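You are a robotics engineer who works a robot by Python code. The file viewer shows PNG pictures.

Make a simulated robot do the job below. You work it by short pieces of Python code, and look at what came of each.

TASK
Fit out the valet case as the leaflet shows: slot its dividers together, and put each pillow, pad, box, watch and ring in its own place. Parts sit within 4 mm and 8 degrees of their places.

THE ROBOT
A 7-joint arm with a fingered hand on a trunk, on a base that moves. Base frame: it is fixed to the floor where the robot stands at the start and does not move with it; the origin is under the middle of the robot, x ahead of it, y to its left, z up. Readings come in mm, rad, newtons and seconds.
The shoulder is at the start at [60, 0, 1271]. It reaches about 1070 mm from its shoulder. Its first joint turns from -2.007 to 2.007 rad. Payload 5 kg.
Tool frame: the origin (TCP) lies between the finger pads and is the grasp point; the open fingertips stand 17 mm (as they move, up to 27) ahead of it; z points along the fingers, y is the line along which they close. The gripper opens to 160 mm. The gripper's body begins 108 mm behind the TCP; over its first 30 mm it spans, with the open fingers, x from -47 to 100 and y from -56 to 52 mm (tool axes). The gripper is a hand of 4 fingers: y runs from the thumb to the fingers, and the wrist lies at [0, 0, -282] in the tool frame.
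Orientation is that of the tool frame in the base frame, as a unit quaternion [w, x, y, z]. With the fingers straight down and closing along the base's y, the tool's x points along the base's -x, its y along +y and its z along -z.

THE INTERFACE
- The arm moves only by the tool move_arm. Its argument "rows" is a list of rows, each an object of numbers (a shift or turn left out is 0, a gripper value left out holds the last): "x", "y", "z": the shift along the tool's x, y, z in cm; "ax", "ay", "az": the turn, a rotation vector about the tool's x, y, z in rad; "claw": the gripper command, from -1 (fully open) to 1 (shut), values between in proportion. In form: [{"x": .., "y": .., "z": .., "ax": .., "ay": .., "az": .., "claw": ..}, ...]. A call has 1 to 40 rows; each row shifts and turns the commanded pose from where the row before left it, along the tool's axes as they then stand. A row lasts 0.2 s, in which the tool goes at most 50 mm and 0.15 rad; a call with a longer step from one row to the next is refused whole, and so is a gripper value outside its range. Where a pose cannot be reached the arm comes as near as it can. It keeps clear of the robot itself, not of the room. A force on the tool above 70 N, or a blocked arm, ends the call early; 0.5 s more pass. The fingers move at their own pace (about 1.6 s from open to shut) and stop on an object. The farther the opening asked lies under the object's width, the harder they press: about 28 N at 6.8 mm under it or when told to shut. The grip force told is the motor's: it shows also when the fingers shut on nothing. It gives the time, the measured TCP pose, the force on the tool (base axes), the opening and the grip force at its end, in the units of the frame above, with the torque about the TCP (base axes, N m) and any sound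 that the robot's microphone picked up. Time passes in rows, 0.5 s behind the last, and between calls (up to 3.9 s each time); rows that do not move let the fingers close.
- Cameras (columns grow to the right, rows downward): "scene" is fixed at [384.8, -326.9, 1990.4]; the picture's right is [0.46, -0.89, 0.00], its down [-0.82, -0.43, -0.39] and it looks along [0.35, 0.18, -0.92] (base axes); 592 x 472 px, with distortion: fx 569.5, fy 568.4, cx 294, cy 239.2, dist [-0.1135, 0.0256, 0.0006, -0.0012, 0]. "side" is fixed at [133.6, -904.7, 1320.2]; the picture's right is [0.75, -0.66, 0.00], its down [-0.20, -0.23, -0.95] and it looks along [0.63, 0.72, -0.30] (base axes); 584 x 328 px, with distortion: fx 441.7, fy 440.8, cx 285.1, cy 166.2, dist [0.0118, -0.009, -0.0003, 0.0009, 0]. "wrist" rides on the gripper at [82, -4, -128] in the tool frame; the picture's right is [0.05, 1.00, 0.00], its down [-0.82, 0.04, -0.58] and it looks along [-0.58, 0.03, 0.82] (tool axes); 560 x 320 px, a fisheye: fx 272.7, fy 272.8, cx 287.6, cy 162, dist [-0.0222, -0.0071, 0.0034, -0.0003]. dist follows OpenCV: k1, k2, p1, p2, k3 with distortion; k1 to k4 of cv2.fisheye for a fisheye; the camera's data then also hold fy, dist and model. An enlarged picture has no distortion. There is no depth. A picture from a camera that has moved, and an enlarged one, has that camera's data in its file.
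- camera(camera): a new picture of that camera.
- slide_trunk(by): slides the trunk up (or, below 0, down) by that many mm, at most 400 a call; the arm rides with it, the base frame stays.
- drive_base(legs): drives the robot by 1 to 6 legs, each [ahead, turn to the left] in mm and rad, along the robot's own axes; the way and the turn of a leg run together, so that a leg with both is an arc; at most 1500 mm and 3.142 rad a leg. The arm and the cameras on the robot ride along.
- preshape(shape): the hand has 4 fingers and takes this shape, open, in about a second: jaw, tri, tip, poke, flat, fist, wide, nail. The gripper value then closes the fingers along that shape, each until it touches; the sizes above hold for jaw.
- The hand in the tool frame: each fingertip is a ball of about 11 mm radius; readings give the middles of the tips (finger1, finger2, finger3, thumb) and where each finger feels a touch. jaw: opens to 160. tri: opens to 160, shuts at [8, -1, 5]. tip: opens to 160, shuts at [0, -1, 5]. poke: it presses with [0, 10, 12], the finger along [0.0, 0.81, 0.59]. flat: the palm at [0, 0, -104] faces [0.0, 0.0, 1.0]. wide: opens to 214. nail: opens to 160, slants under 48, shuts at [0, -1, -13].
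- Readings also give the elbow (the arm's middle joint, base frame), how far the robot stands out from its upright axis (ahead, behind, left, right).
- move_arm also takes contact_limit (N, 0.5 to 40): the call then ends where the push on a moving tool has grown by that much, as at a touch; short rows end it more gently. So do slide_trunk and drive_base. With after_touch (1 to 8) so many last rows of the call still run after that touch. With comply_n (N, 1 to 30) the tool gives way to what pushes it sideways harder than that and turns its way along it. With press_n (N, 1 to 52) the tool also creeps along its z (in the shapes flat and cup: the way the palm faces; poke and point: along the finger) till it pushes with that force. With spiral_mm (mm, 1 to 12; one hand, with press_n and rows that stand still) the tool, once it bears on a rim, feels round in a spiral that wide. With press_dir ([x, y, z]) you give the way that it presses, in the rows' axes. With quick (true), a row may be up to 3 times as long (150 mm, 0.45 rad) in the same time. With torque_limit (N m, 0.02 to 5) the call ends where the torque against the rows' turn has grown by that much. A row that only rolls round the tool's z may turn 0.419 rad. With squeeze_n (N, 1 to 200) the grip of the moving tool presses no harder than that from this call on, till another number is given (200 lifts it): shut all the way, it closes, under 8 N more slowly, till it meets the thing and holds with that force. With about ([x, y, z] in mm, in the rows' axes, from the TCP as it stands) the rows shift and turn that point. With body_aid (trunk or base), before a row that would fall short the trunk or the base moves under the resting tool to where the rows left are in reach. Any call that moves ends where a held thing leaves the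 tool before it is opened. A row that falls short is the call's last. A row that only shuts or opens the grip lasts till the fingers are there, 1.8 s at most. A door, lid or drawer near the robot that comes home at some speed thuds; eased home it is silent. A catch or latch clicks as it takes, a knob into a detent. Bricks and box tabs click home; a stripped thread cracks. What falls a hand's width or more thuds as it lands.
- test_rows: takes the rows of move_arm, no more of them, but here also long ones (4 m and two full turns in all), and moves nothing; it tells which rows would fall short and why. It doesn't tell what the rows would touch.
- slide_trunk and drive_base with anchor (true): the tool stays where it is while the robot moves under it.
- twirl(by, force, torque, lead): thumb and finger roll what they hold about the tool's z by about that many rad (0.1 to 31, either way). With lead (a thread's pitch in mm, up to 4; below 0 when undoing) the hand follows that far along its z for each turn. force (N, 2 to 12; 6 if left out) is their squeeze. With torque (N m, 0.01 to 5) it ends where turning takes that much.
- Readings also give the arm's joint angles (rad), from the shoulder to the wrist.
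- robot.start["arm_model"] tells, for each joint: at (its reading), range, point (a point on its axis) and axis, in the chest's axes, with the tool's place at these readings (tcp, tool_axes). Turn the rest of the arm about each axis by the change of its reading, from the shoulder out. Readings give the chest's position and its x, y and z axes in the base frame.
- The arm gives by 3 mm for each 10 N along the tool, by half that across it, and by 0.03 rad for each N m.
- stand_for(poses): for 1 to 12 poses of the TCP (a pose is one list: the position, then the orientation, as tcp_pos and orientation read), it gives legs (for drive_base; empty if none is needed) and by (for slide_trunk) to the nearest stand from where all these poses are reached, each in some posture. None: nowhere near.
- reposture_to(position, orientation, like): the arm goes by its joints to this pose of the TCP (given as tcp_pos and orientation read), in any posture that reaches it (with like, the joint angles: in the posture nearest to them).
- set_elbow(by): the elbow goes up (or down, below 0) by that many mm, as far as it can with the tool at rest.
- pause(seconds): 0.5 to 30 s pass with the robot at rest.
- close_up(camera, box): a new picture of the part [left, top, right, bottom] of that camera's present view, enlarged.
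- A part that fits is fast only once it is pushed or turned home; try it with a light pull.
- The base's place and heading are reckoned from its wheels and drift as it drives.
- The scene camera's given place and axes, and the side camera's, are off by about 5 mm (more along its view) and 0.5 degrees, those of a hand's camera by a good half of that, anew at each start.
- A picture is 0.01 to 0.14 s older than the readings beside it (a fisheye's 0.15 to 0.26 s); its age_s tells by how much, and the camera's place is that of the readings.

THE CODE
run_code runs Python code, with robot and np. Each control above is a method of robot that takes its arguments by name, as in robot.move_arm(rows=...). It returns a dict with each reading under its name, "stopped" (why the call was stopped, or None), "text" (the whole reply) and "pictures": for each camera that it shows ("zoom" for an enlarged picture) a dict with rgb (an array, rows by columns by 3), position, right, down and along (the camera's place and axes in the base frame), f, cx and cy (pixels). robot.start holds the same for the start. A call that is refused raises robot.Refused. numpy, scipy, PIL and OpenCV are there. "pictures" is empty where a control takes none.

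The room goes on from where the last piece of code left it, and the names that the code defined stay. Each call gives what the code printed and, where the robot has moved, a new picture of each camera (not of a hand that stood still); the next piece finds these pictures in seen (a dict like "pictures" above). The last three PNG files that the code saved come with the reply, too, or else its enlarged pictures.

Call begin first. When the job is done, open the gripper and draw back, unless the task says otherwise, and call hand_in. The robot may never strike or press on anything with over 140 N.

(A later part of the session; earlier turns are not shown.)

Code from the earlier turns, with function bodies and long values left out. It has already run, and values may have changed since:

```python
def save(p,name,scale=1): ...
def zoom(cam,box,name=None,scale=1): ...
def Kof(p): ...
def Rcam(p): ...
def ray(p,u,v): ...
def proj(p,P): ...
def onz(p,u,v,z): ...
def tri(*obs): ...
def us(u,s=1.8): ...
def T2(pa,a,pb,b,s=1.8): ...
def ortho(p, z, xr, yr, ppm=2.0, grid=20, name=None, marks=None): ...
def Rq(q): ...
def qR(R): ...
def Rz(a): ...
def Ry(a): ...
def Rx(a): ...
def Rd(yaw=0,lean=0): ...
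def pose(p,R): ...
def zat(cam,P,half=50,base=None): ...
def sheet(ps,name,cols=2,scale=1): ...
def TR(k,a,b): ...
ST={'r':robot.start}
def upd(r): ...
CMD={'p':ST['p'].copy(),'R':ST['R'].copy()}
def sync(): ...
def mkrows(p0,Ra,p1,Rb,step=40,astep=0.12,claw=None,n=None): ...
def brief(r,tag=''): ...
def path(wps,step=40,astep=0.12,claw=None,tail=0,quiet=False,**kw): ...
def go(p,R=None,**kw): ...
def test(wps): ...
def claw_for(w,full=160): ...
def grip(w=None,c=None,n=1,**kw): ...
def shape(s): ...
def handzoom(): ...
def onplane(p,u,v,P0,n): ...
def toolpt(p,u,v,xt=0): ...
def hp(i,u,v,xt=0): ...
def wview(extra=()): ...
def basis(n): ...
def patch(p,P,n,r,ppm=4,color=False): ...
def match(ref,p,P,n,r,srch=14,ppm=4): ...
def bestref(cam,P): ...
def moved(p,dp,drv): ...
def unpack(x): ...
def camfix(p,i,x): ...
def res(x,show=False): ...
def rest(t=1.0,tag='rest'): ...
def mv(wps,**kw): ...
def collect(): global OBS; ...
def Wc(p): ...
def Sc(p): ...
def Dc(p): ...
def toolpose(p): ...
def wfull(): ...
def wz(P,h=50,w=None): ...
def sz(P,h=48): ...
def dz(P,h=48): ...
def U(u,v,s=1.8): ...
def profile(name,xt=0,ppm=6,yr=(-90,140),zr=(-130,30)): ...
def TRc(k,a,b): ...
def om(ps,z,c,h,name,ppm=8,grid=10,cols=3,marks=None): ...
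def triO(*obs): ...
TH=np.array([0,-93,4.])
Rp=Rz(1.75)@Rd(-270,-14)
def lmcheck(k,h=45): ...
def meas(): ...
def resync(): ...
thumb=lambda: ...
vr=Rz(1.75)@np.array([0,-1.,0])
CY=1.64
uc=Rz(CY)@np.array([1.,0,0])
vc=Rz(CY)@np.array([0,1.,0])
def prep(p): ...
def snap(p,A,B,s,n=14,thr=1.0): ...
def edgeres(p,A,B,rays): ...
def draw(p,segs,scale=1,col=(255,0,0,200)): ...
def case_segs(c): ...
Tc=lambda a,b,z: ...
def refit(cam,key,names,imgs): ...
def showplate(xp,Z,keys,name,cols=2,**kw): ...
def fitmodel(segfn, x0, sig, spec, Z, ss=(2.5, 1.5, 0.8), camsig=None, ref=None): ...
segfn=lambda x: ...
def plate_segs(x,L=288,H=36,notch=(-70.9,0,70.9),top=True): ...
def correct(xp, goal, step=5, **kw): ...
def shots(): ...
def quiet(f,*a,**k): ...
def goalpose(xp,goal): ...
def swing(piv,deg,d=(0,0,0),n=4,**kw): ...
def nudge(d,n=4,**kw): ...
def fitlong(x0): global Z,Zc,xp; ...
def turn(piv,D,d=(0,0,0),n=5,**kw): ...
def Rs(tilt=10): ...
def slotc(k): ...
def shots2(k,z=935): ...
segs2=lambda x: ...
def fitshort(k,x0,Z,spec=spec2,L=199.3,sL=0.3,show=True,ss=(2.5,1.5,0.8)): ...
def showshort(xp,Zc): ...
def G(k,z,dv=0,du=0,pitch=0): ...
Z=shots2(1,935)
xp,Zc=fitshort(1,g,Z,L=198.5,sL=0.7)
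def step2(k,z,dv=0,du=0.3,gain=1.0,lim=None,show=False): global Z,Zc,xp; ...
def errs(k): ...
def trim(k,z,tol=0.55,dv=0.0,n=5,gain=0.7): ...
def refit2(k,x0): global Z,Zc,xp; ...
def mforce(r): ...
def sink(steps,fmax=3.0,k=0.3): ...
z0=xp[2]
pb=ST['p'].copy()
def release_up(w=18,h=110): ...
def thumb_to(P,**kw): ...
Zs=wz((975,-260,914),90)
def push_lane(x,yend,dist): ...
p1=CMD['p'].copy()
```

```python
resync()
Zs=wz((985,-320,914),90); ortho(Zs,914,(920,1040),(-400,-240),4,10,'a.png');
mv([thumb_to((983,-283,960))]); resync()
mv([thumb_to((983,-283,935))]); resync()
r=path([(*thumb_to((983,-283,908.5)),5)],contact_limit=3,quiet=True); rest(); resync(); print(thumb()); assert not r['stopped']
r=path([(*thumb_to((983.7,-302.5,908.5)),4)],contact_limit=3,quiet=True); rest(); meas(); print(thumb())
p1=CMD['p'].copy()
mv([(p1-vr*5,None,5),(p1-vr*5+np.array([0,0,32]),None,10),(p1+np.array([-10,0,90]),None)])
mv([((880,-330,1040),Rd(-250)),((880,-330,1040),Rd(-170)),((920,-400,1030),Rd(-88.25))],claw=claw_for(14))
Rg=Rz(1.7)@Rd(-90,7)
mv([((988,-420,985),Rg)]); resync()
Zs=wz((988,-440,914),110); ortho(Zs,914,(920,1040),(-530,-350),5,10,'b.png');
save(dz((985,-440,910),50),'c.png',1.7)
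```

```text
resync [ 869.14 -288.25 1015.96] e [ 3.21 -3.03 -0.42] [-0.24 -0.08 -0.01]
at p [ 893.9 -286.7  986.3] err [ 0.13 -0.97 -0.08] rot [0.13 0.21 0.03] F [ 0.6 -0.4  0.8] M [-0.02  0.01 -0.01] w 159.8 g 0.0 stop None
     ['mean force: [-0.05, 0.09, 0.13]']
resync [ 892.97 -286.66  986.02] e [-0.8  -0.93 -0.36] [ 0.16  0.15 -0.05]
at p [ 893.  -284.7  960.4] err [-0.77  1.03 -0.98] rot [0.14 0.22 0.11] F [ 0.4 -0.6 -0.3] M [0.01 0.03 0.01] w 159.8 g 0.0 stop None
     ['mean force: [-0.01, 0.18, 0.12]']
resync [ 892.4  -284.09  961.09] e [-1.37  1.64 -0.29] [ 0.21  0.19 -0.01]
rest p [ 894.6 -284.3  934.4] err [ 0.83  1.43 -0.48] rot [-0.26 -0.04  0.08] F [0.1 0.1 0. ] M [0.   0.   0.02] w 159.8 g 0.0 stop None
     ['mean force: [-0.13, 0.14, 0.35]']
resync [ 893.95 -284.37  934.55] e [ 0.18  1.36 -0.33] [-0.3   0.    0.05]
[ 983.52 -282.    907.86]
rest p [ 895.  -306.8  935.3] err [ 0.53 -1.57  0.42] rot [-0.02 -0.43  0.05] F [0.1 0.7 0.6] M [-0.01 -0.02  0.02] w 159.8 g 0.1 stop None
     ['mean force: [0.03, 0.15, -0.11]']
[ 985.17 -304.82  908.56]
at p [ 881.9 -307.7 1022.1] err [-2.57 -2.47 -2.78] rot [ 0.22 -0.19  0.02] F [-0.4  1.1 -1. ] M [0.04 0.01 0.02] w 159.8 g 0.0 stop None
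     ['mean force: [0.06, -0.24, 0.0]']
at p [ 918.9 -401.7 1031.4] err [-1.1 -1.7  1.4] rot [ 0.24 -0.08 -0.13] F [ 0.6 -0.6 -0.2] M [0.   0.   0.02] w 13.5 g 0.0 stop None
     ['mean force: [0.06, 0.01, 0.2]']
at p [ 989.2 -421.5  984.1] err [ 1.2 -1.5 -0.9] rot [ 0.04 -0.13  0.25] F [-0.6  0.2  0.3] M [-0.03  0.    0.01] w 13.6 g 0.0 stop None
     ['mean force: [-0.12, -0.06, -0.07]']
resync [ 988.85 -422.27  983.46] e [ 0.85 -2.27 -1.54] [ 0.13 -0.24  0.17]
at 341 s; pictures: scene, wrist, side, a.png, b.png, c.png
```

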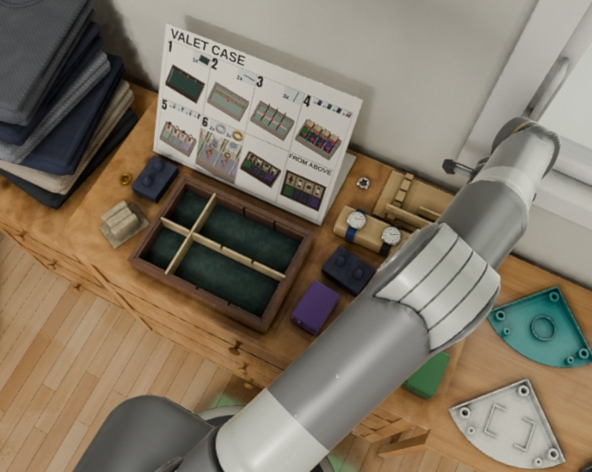

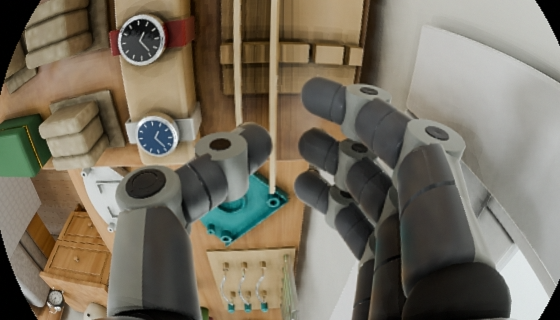

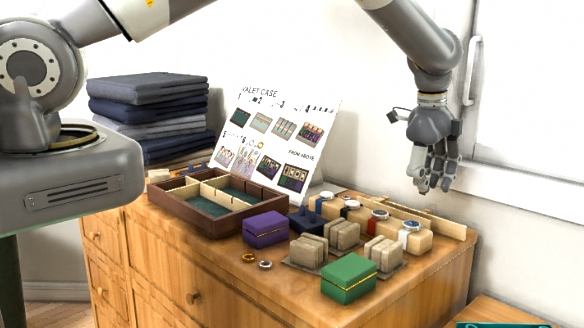

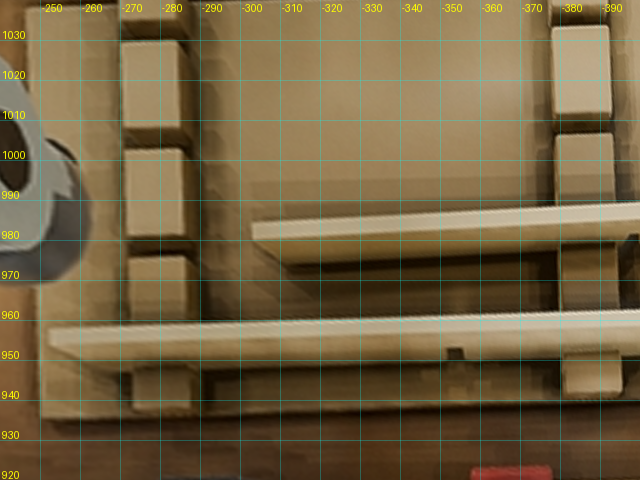

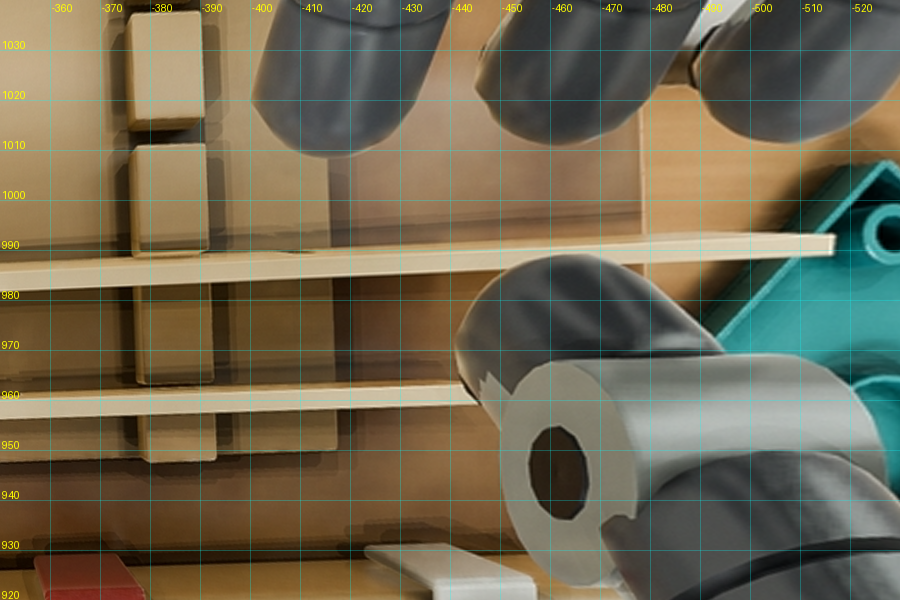

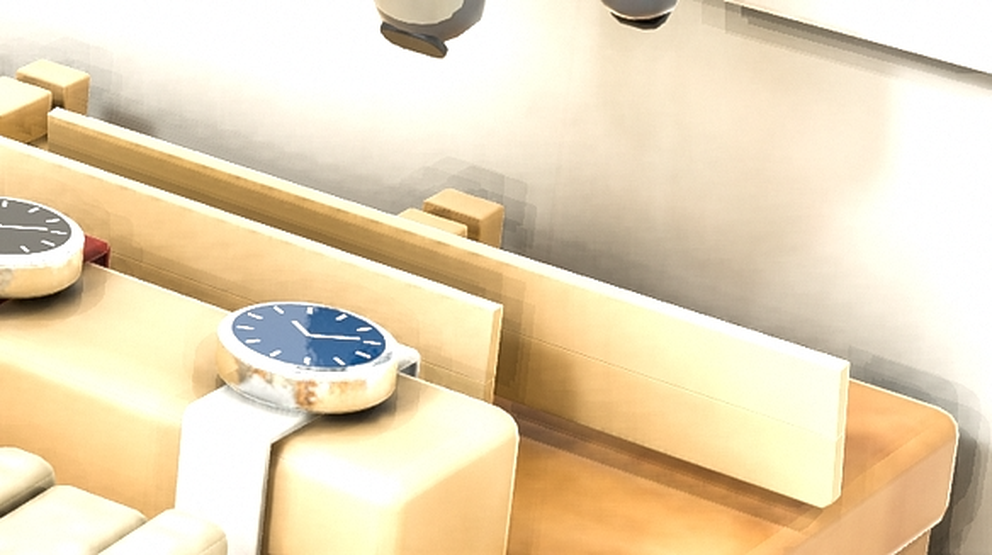

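```python
Rg=Rz(2.4)@Rd(-90,7)
mv([((989.5,-469,945),Rg,15)]); resync()
mv([((989.5,-469,932),Rg,5)]); resync()
r=path([((989.8,-469,908.5),Rg,3)],contact_limit=2.5); rest(); resync()
a=wz((990,-469,905),75)
sheet([a,dz((990,-465,930),50)],'a.png',2)
```

```text
at p [ 989.4 -466.   946.4] err [-0.1  3.   1.4] rot [ 0.1  -0.21  0.04] F [0.7 0.8 0. ] M [ 0.01 -0.01  0.05] w 13.6 g 0.0 stop None
     ['mean force: [-0.18, -0.12, 0.11]']
resync [ 989.32 -466.72  946.63] e [-0.18  2.28  1.63] [ 0.24 -0.13 -0.04]
at p [ 990.1 -470.9  931.7] err [ 0.6 -1.9 -0.3] rot [-0.15  0.18 -0.05] F [ 0.1  0.2 -0.4] M [-0.02  0.02  0.  ] w 13.6 g 0.1 stop None
     ['mean force: [-0.3, -0.01, 0.16]']
resync [ 989.79 -471.22  931.49] e [ 0.29 -2.22 -0.51] [-0.14  0.17 -0.12]
 p [ 989.1 -468.4  908.8] err [-0.7  0.6  0.3] rot [-0.15  0.18 -0.05] F [0.1 0.7 0.1] M [ 0.   -0.02 -0.01] w 13.6 g 0.0 stop None
     ["joints allow a turn about the tool's z of: [4.363, -2.618]"]
rest p [ 988.9 -468.3  909. ] err [-0.9  0.7  0.5] rot [-0.15  0.18 -0.05] F [ 0.4 -0.1  0.1] M [0.01 0.   0.01] w 13.6 g 0.0 stop None
     ['mean force: [0.11, -0.02, 0.01]']
resync [ 989.15 -468.79  909.53] e [-0.65  0.21  1.03] [-0.13  0.16 -0.07]
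at 349 s; pictures: scene, wrist, side, a.png
```

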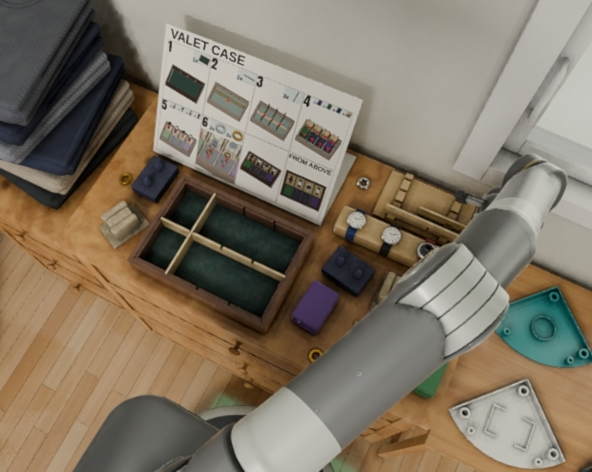

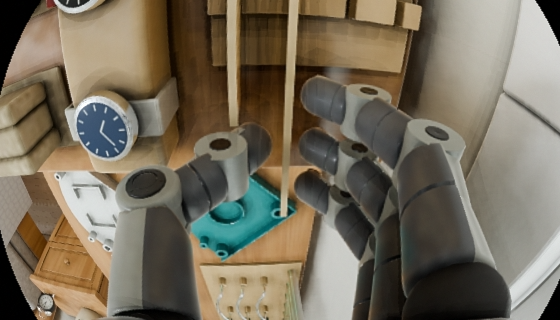

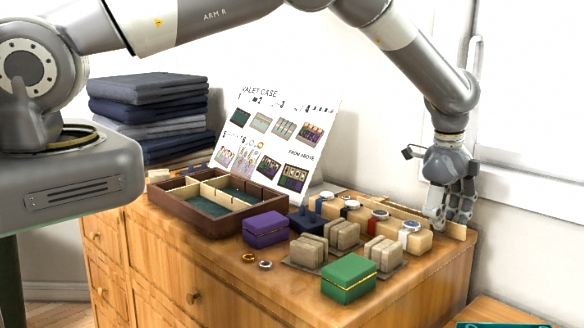

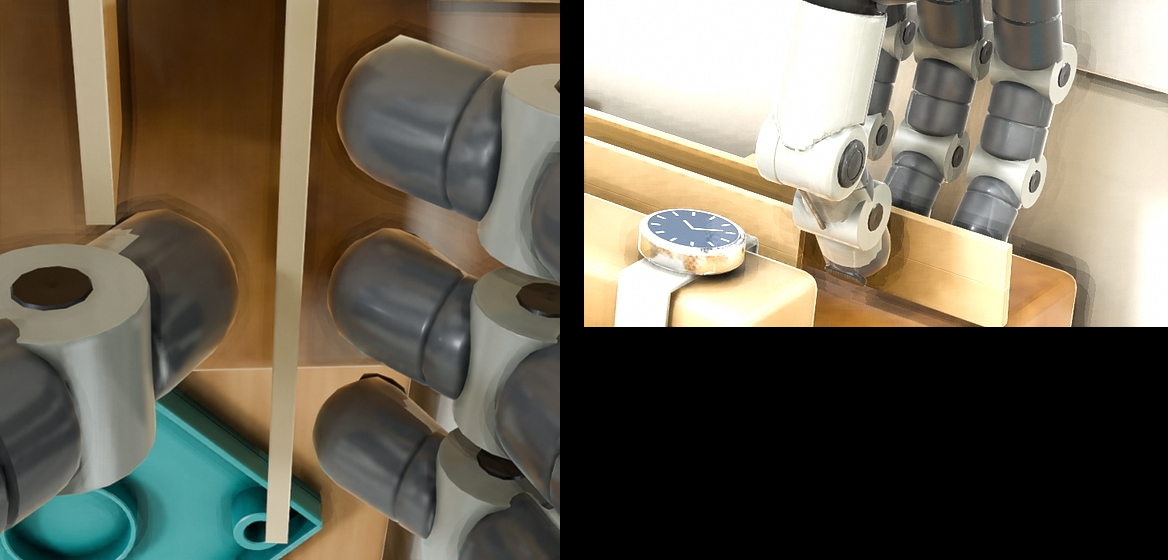

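```python
def lift_short():
    grip(8,n=2,squeeze_n=6); grip(3,n=4,squeeze_n=6); r=grip(c=1,n=3,squeeze_n=22)
    p0=CMD['p'].copy()
    r=path([(p0+np.array([0,0,18]),None,3),(p0+np.array([0,0,45]),None,6),(p0+np.array([-20,0,80]),None,10)],contact_limit=4,quiet=True); rest()
    assert not r['stopped']
def carry_short(k,off=51):
    mv([((880,-380,1020),Rd(-70,5),25),((730,-200,1020),Rs(7),25),(slotc(k)+uc*off+np.array([0,0,1000]),Rs(7),25)]); resync()
    mv([(slotc(k)+uc*off+np.array([0,0,972]),Rs(7),10)]); resync()
lift_short(); carry_short(0)
Z=shots2(0,945)
x0=[*(CMD['p']-uc*51+np.array([0,1.5,-31])),-1,0,91.2]
xp,Zc=fitshort(0,x0,Z,L=199.3,sL=0.1,ss=(4,2.5,1.2,0.8)); showshort(xp,Zc)
```

```text
grip p [ 988.9 -468.3  909. ] err [-0.25  0.49 -0.53] rot [-0.02  0.02  0.02] F [0.4 0.  0. ] M [-0.01  0.03 -0.04] w 7.1 g 0.1 stop None
     ['mean force: [-0.02, 0.12, -0.04]', "joints allow a turn about the tool's z of: [4.363, -2.618]"]
grip p [ 989.1 -468.3  909.1] err [-0.05  0.49 -0.43] rot [-0.   -0.14 -0.14] F [ 0.5  0.6 -0.4] M [ 0.04 -0.03  0.  ] w 0.2 g 5.8 stop None
     ['mean force: [0.27, 0.06, 0.11]', 'touch: [[31.3, 3.1, 5.7], [0.3, 2.5, 5.7], [-30.1, 0.9, 6.2], [0.2, -2.7, 5.2]]', "joints allow a turn about the tool's z of: [4.363, -2.618]"]
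grip p [ 989.  -468.3  908.9] err [-0.15  0.49 -0.63] rot [0.06 0.1  0.03] F [0.1 0.8 0. ] M [ 0.03 -0.01  0.01] w 0.2 g 22.5 stop None
     ['mean force: [0.27, -0.02, -0.14]', 'touch: [[30.0, 3.5, 6.4], [0.3, 2.0, 6.1], [-30.0, 1.0, 6.3], [0.1, -2.5, 4.8]]', "joints allow a turn about the tool's z of: [4.363, -2.618]"]
rest p [ 968.2 -467.7  988.3] err [-0.95  1.09 -1.23] rot [ 0.07 -0.05 -0.06] F [-0.4 -0.3 -0.1] M [-0.02 -0.01  0.  ] w 0.2 g 21.8 stop None
     ['mean force: [0.03, 0.07, -0.37]', 'touch: [[29.9, 1.4, 5.4], [0.3, 2.4, 5.3], [-30.0, 1.7, 6.2], [0.6, -1.7, 4.7]]']
at p [ 755.     3.7 1001.4] err [-0.28 -0.16  1.4 ] rot [ 0.34 -0.22  0.18] F [-0.1 -0.1 -0.2] M [ 0.01  0.   -0.02] w 0.2 g 22.2 stop None
     ['mean force: [-0.13, -0.16, -0.13]', 'touch: [[29.8, 2.0, 4.1], [0.5, 2.0, 6.4], [-30.0, 2.0, 5.7], [-0.4, -1.7, 5.2]]']
resync [ 754.69    3.05 1001.96] e [-0.59 -0.81  1.96] [ 0.38 -0.17  0.12]
at p [756.5   3.6 969.9] err [ 1.22 -0.26 -2.1 ] rot [-0.35 -0.    0.2 ] F [-0.5  0.7 -0.8] M [-0.03  0.   -0.03] w 0.2 g 22.3 stop None
     ['mean force: [-0.04, -0.15, 0.02]', 'touch: [[29.8, 1.8, 4.7], [-0.1, 2.0, 6.1], [-29.8, 1.4, 6.3], [-0.2, -1.6, 5.2]]']
resync [755.98   3.28 970.49] e [ 0.7  -0.58 -1.51] [-0.4   0.1   0.22]
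fit [704.06   4.52 937.88  -1.81  -1.78  91.18 199.34  36.26] wcam [-0.01  1.63  0.15 -0.03  0.09 -5.66]
   [('wf', 'bf', 2, -0.09), ('wf', 'tb', 5, -0.02), ('wf', 'tf', 13, 0.01), ('wn', 'bf', 6, -0.01), ('wn', 'bf', 5, 0.0), ('wn', 'tb', 9, 0.02), ('sf', 'bf', 19, 0.03), ('sf', 'tb', 24, -0.06), ('db', 'bf', 18, -0.05), ('db', 'bf', 11, 0.02), ('db', 'tb', 12, 0.02), ('db', 'rf', 5, -0.32), ('db', 'nf0-1', 5, 0.0), ('db', 'nf0+1', 5, 0.07), ('df', 'bf', 19, -0.01), ('df', 'tb', 18, 0.01), ('df', 'nf0-1', 5, 0.07), ('df', 'nf0+1', 5, 0.14)]
plate [704.06   4.52 937.88  -1.81  -1.78  91.18 199.34  36.26] across F/B 2.9 1.34 along -0.18 z F/B 934.8 940.9
at 367 s; pictures: scene, wrist, side, a.png, b.png
```

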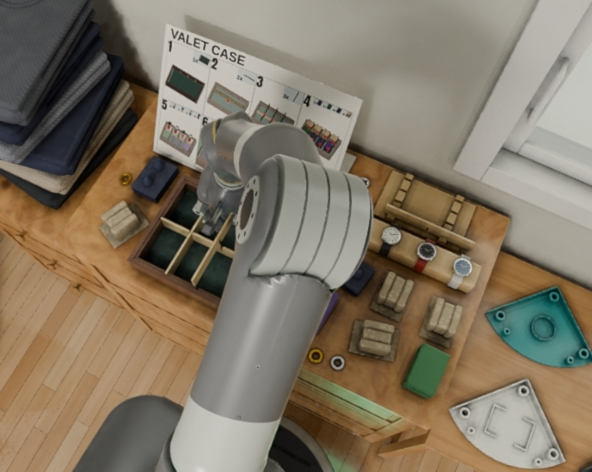

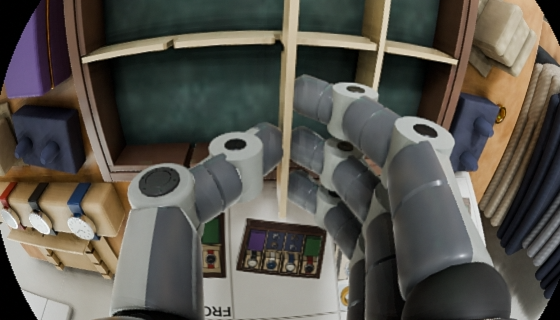

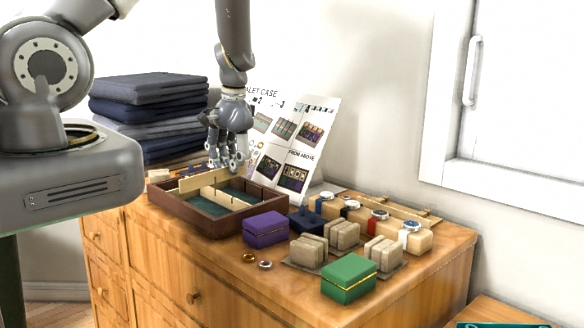

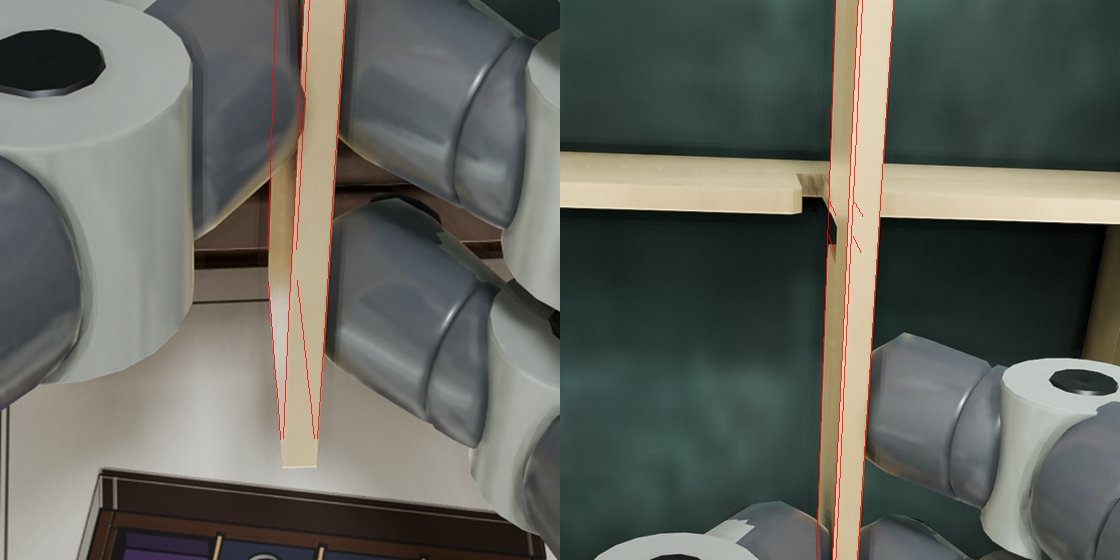

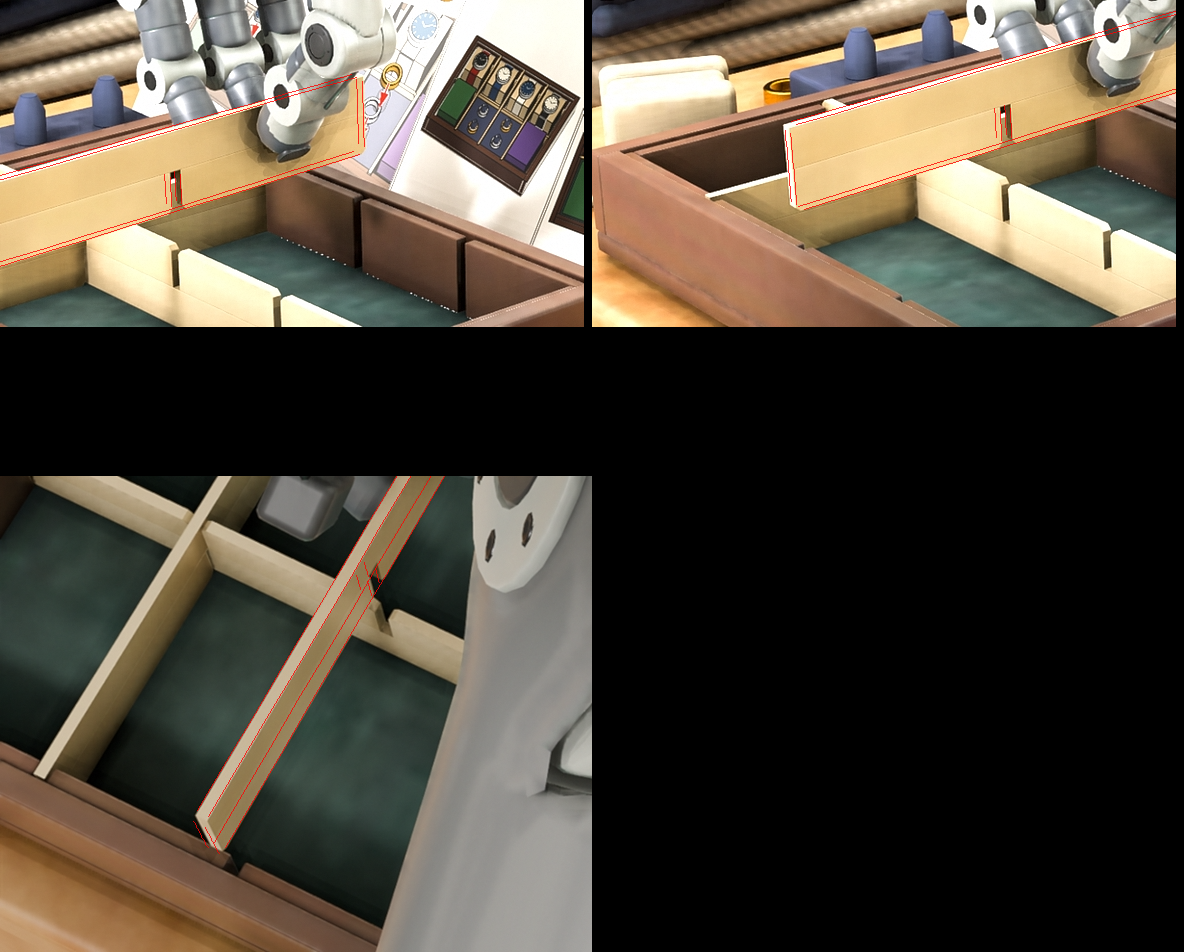

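```python
def enter(k):
    global xp
    g=G(k,928); correct(xp,g); meas(); refit2(k,g)
    step2(k,923.6,du=0,gain=0.6)
    ok=trim(k,923.0); print('trimmed',ok)
    if ok:
        nudge((0,0,-5),n=5); rest(); meas(); refit2(k,[*(xp[:3]+np.array([0,0,-5])),*xp[3:6]])
    sheet([Z['wf'],Z['wn']],'a.png'); sheet([Z['sf'],Z['db'],Z['df']],'b.png')
def errs(k):
    d=xp[:3]-slotc(k); da=np.radians(xp[5]-CY-90)*97
    return d@vc-da,d@vc+da,d@uc+0.4
enter(0)
```

```text
at p [755.5   4.9 958.7] err [-1.71  2.28 -0.31] rot [ 0.13 -0.19 -0.18] F [ 0.3  0.1 -0.4] M [0.02 0.   0.01] w 0.2 g 21.8 stop None
     ['mean force: [-0.17, -0.05, -0.03]', 'touch: [[29.9, 2.3, 4.3], [0.0, 1.7, 4.7], [-29.8, 1.9, 4.6], [-0.4, -2.3, 4.6]]']
plate [703.72   3.07 928.01  -0.54  -0.35  91.03 199.36  36.3 ] across F/B 1.72 -0.35 along -0.56 z F/B 927.1 928.9
rest p [756.6   3.1 953.5] err [-1.13  0.42 -0.8 ] rot [ 0.23  0.04 -0.18] F [ 1.1 -0.5  0.2] M [-0.01 -0.01  0.01] w 0.2 g 22.1 stop None
     ['mean force: [0.03, 0.0, -0.1]', 'touch: [[29.5, 2.0, 4.9], [0.0, 2.2, 4.9], [-29.8, 2.0, 4.7], [0.3, -1.8, 4.5]]']
plate [704.06   2.49 923.36  -0.11  -0.27  91.69 199.34  36.35] across F/B 0.01 0.17 along -0.24 z F/B 923.2 923.5
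trimmed True
nudge p [756.6   4.  948.6] err [-1.13  1.32 -0.7 ] rot [ 0.11  0.04 -0.18] F [-0.8  0.   0.5] M [ 0.   -0.02  0.01] w 0.2 g 22.0 stop None
     ['touch: [[30.5, 2.1, 4.8], [0.6, 2.1, 5.1], [-30.3, 1.8, 5.9], [0.2, -2.2, 5.6]]', "joints allow a turn about the tool's z of: [5.76, -2.269]"]
rest p [756.6   3.9 948.6] err [-1.13  1.22 -0.7 ] rot [ 0.23  0.04 -0.18] F [-1.4  0.3 -0.6] M [-0.01  0.01 -0.01] w 0.2 g 21.8 stop None
     ['mean force: [-1.62, -0.01, 0.3]', 'touch: [[29.5, 1.9, 5.0], [0.1, 2.2, 4.6], [-29.4, 1.8, 5.6], [0.5, -2.0, 5.0]]']
plate [703.9    1.67 918.66   0.43   0.04  91.76 199.36  36.35] across F/B -0.91 -0.52 along -0.42 z F/B 919.4 917.9
at 374 s; pictures: scene, wrist, side, a.png, b.png
```

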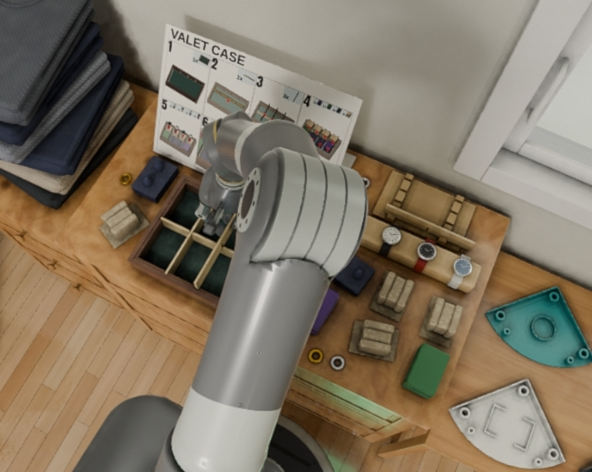

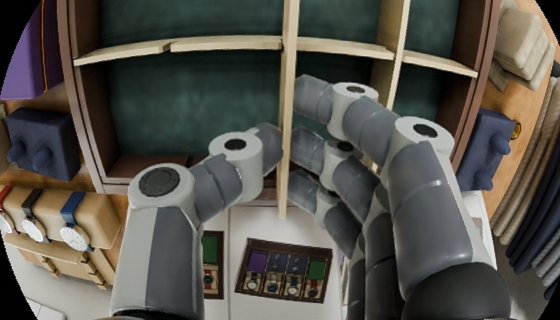

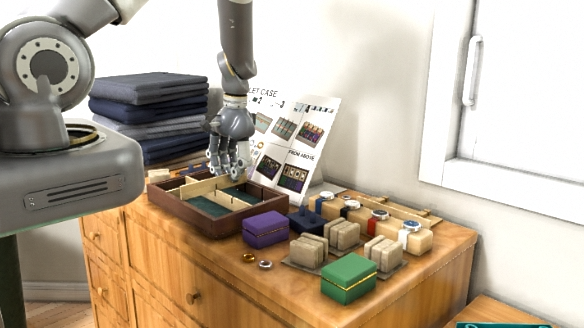

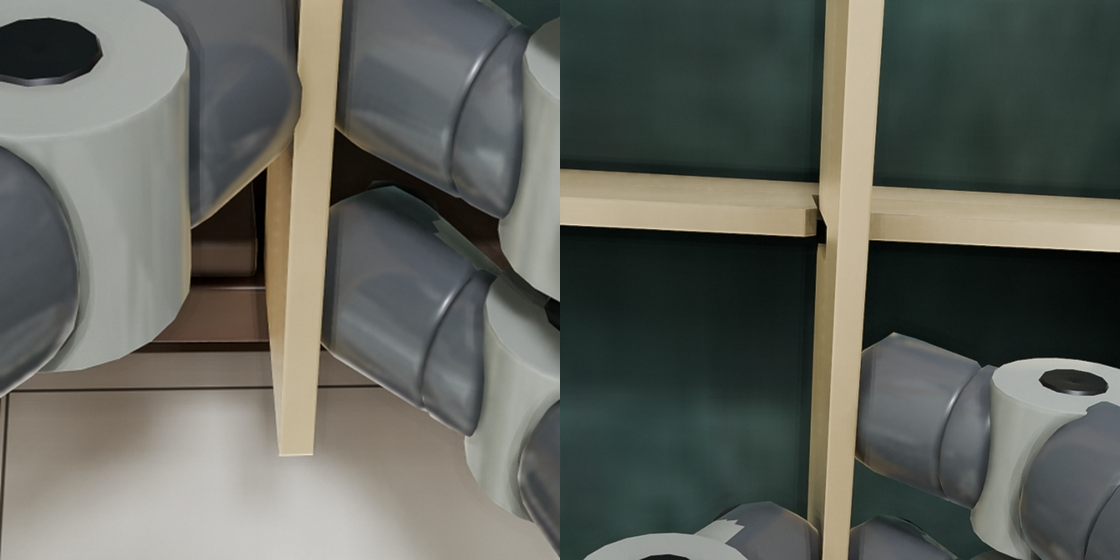

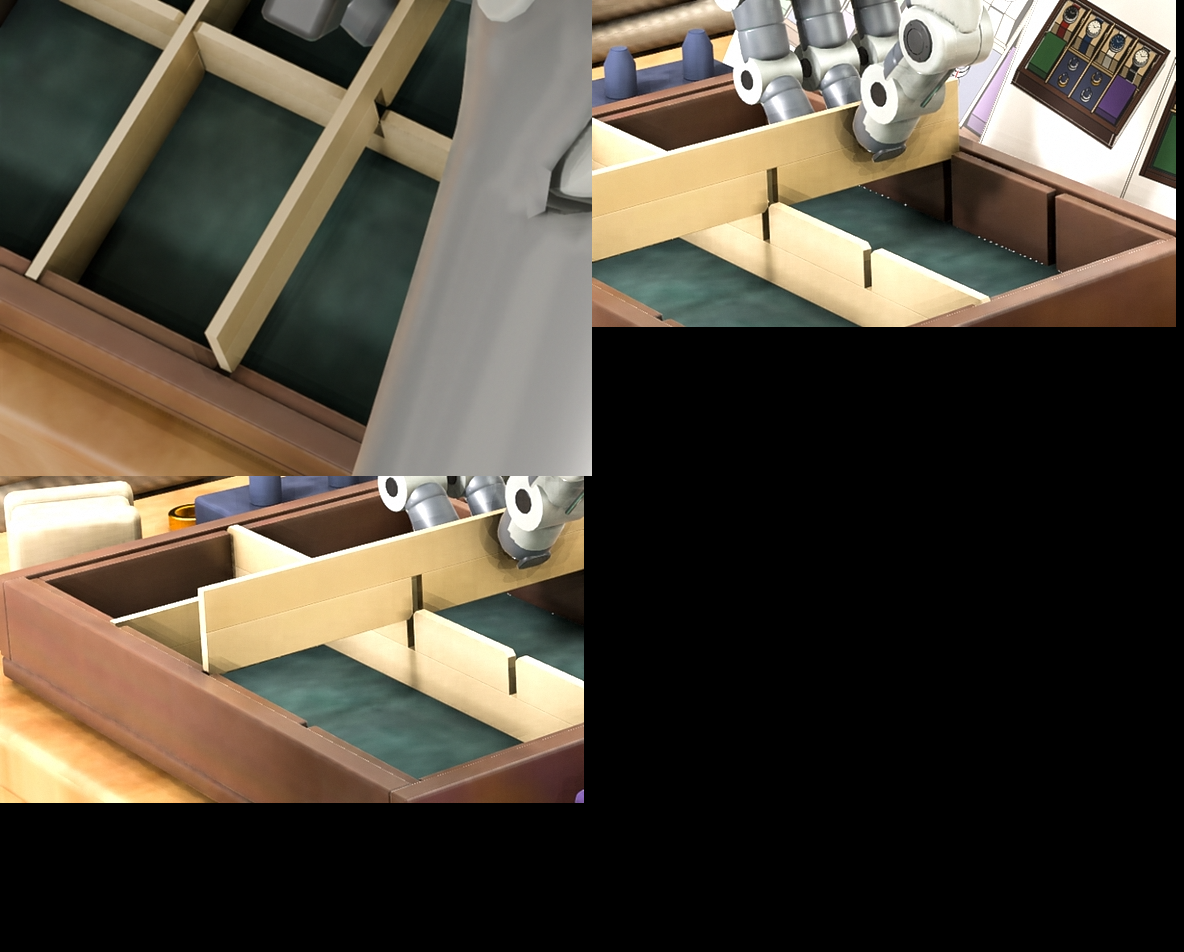

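```python
nudge((-0.7,0.9,0),n=3); rest(); meas(); refit2(0,xp[:6])
f,b,al=errs(0)
if max(abs(f),abs(b))<0.75:
    z0=xp[2]; pb=ST['p'].copy(); ok=sink([3],fmax=1.5); rest(); meas(); refit2(0,[*(xp[:2]),z0+ST['p'][2]-pb[2],*xp[3:6]])
sheet([Z['wf'],Z['wn']],'a.png'); sheet([Z['sf'],Z['db'],Z['df']],'b.png')
```

```text
nudge p [755.8   4.6 950.3] err [-1.23  1.02  1.  ] rot [ 0.11  0.04 -0.18] F [-1.   0.  -0.4] M [-0.05  0.01 -0.08] w 0.2 g 22.2 stop None
     ['touch: [[30.1, 1.9, 4.8], [0.6, 3.1, 5.7], [-30.2, 0.8, 5.2], [-0.1, -1.7, 4.9]]', "joints allow a turn about the tool's z of: [5.76, -2.269]"]
rest p [755.8   4.7 950.3] err [-1.23  1.12  1.  ] rot [ 0.11  0.04 -0.18] F [ 0.4 -1.5  0. ] M [-0.03  0.01 -0.09] w 0.2 g 22.2 stop None
     ['mean force: [0.09, -0.72, -0.31]', 'touch: [[30.0, 2.0, 5.3], [0.0, 2.2, 5.1], [-30.0, 1.2, 4.9], [0.0, -2.5, 5.0]]']
plate [703.05   2.47 919.08   0.44   1.04  91.42 199.36  36.34] across F/B 0.47 -0.27 along -1.25 z F/B 919.8 918.3
sink 3 [755.9   3.7 946.2] F [ 0.27 -0.62 -0.08] M [-0.03, -0.01, 0.04] None
rest p [755.9   3.8 946.2] err [-1.16  0.43 -0.1 ] rot [ 0.11  0.04 -0.18] F [-0.7 -1.1 -1. ] M [-0.03  0.06 -0.03] w 0.2 g 22.2 stop None
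     ['mean force: [0.14, -1.43, -0.27]', 'touch: [[29.8, 1.6, 5.2], [-0.3, 2.3, 4.5], [-29.6, 1.2, 5.1], [-0.1, -1.9, 5.0]]']
plate [703.49   2.69 915.64  -0.     1.06  91.32 199.36  36.32] across F/B 0.85 -0.23 along -0.8 z F/B 915.6 915.6
at 378 s; pictures: scene, wrist, side, a.png, b.png
```

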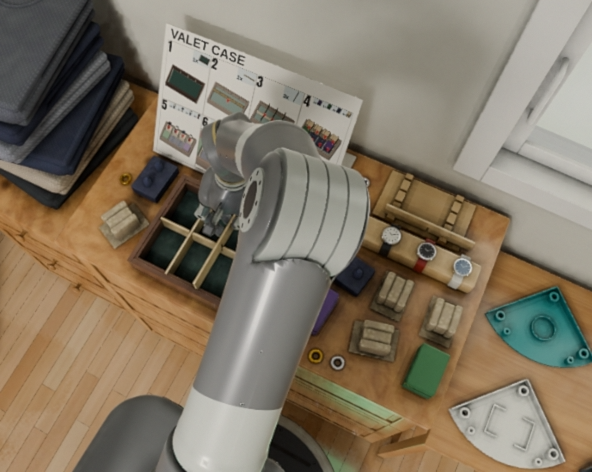

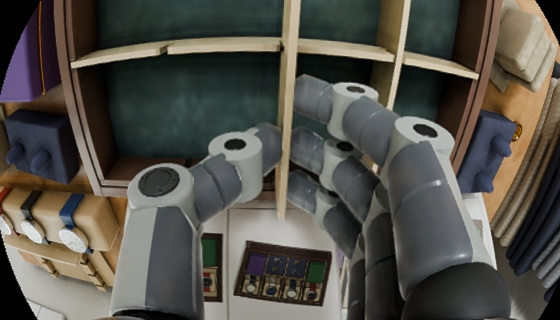

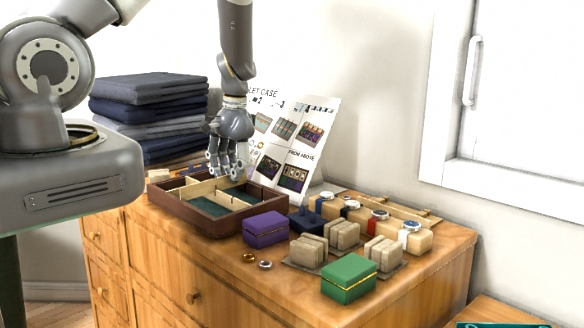

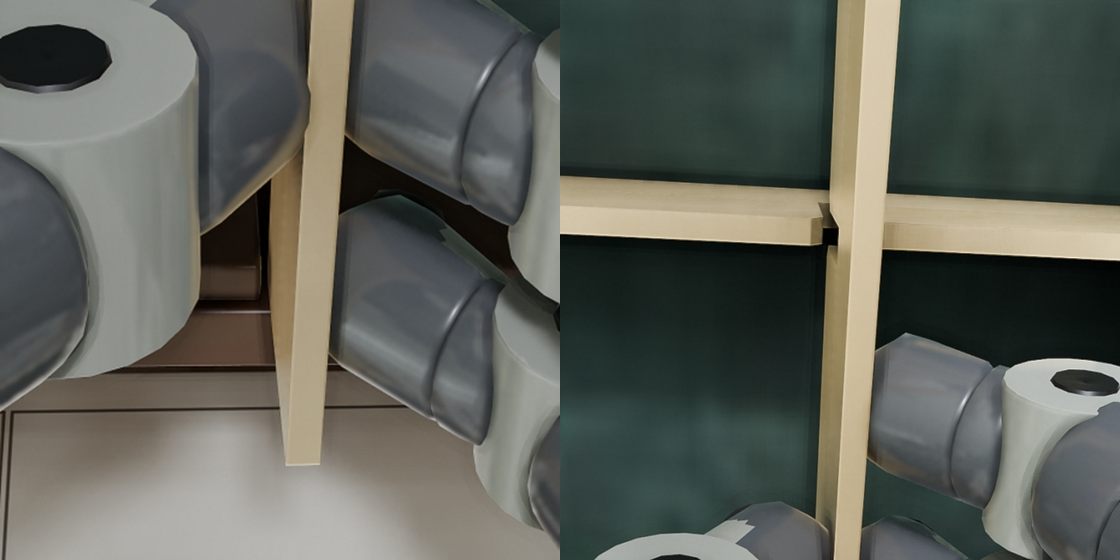

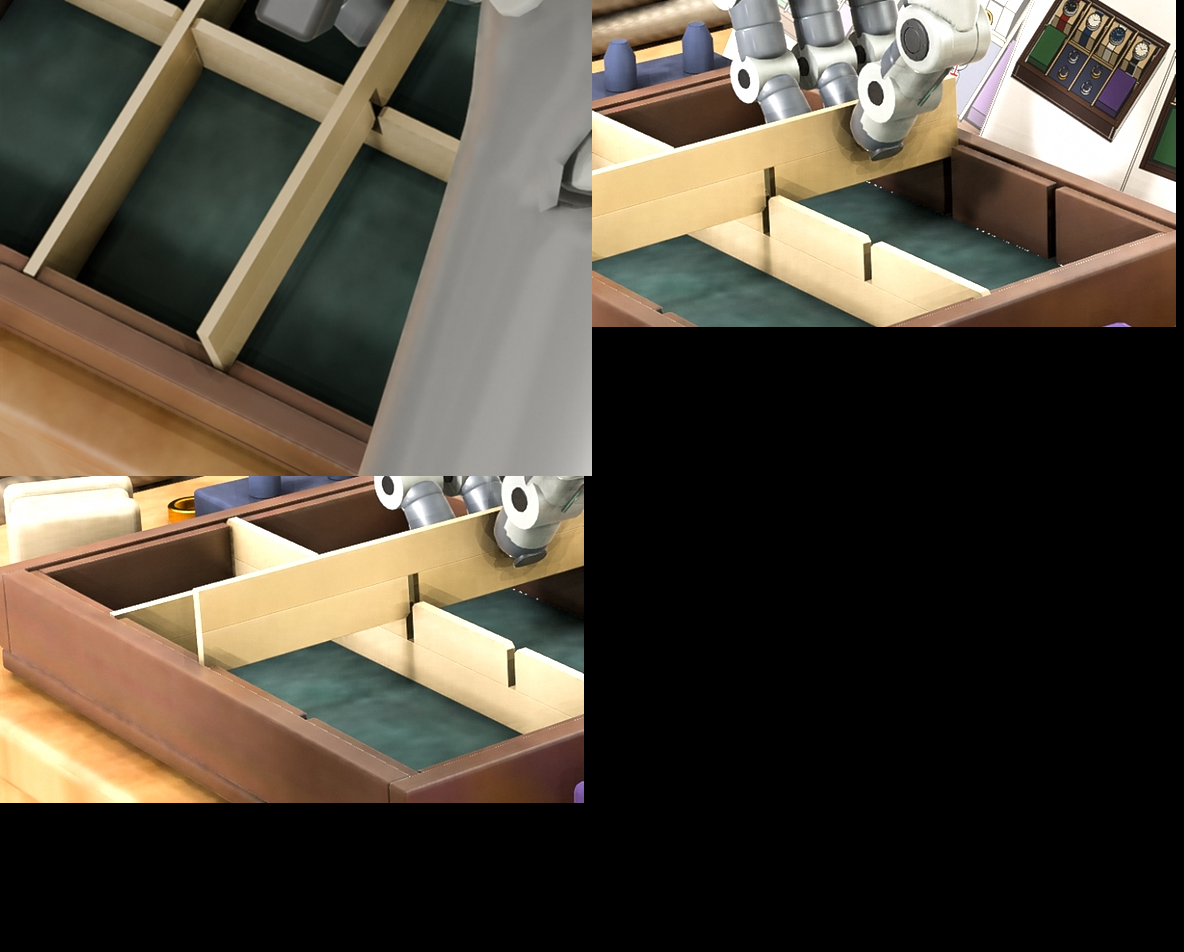

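```python
z0=xp[2]; pb=ST['p'].copy()
ok=sink([4,4,3,2,2,3,4,3,2,1.5,1.5,1,1],fmax=2.5)
rest(); meas(); refit2(0,[*(xp[:2]),z0+ST['p'][2]-pb[2],*xp[3:6]])
sheet([Z['wf'],Z['wn']],'a.png'); sheet([Z['sf'],Z['db'],Z['df']],'b.png')
```

```text
sink 4 [755.7   4.6 943. ] F [ 0.24 -0.72  0.01] M [0.0, -0.01, -0.04] None
sink 8 [755.3   5.1 938.7] F [-0.02 -1.18  0.19] M [-0.01, -0.04, 0.01] None
sink 11 [754.6   3.4 936.4] F [-0.07 -0.03 -0.31] M [0.0, -0.05, -0.01] None
sink 13 [755.9   3.6 933.6] F [ 0.29 -0.17 -0.32] M [-0.02, -0.02, 0.01] None
sink 15 [756.6   2.9 929.8] F [ 0.01  0.15 -0.08] M [-0.03, -0.02, 0.0] None
sink 18 [757.7   3.4 927.5] F [-0.16  0.06 -0.12] M [0.0, -0.02, -0.08] None
sink 22 [756.    3.2 924.1] F [ 0.01  0.17 -0.12] M [0.01, 0.01, -0.05] None
sink 25 [756.7   2.9 920.1] F [ 0.    0.47 -0.29] M [-0.01, 0.0, -0.03] None
sink 27 [755.1   4.2 917.8] F [-0.29  0.47 -0.07] M [-0.01, -0.01, -0.05] None
sink 28.5 [755.9   3.3 916.8] F [0.1  0.15 0.48] M [0.0, 0.0, -0.06] None
sink 30.0 [755.8   2.9 916.4] F [0.13 1.59 2.48] M [0.01, -0.04, -0.06] None
sink 31.0 [756.6   4.4 917. ] F [-0.26 -0.25  5.43] M [0.0, -0.05, -0.05] None
rest p [756.6   4.4 917. ] err [-0.6   1.55  1.7 ] rot [ 0.23  0.04 -0.18] F [ 0.2 -0.9  4.6] M [ 0.02  0.01 -0.01] w 0.2 g 21.6 stop None
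     ['mean force: [-0.28, 0.23, 5.23]', 'touch: [[30.2, 1.6, 4.7], [-0.3, 1.5, 4.7], [-29.7, 1.1, 4.8], [0.2, -1.2, 5.5]]']
plate [703.43   2.27 885.99   0.03  -0.03  91.81 199.29  36.25] across F/B -0.39 0.17 along -0.88 z F/B 886.0 885.9
at 395 s; pictures: scene, wrist, side, a.png, b.png
```

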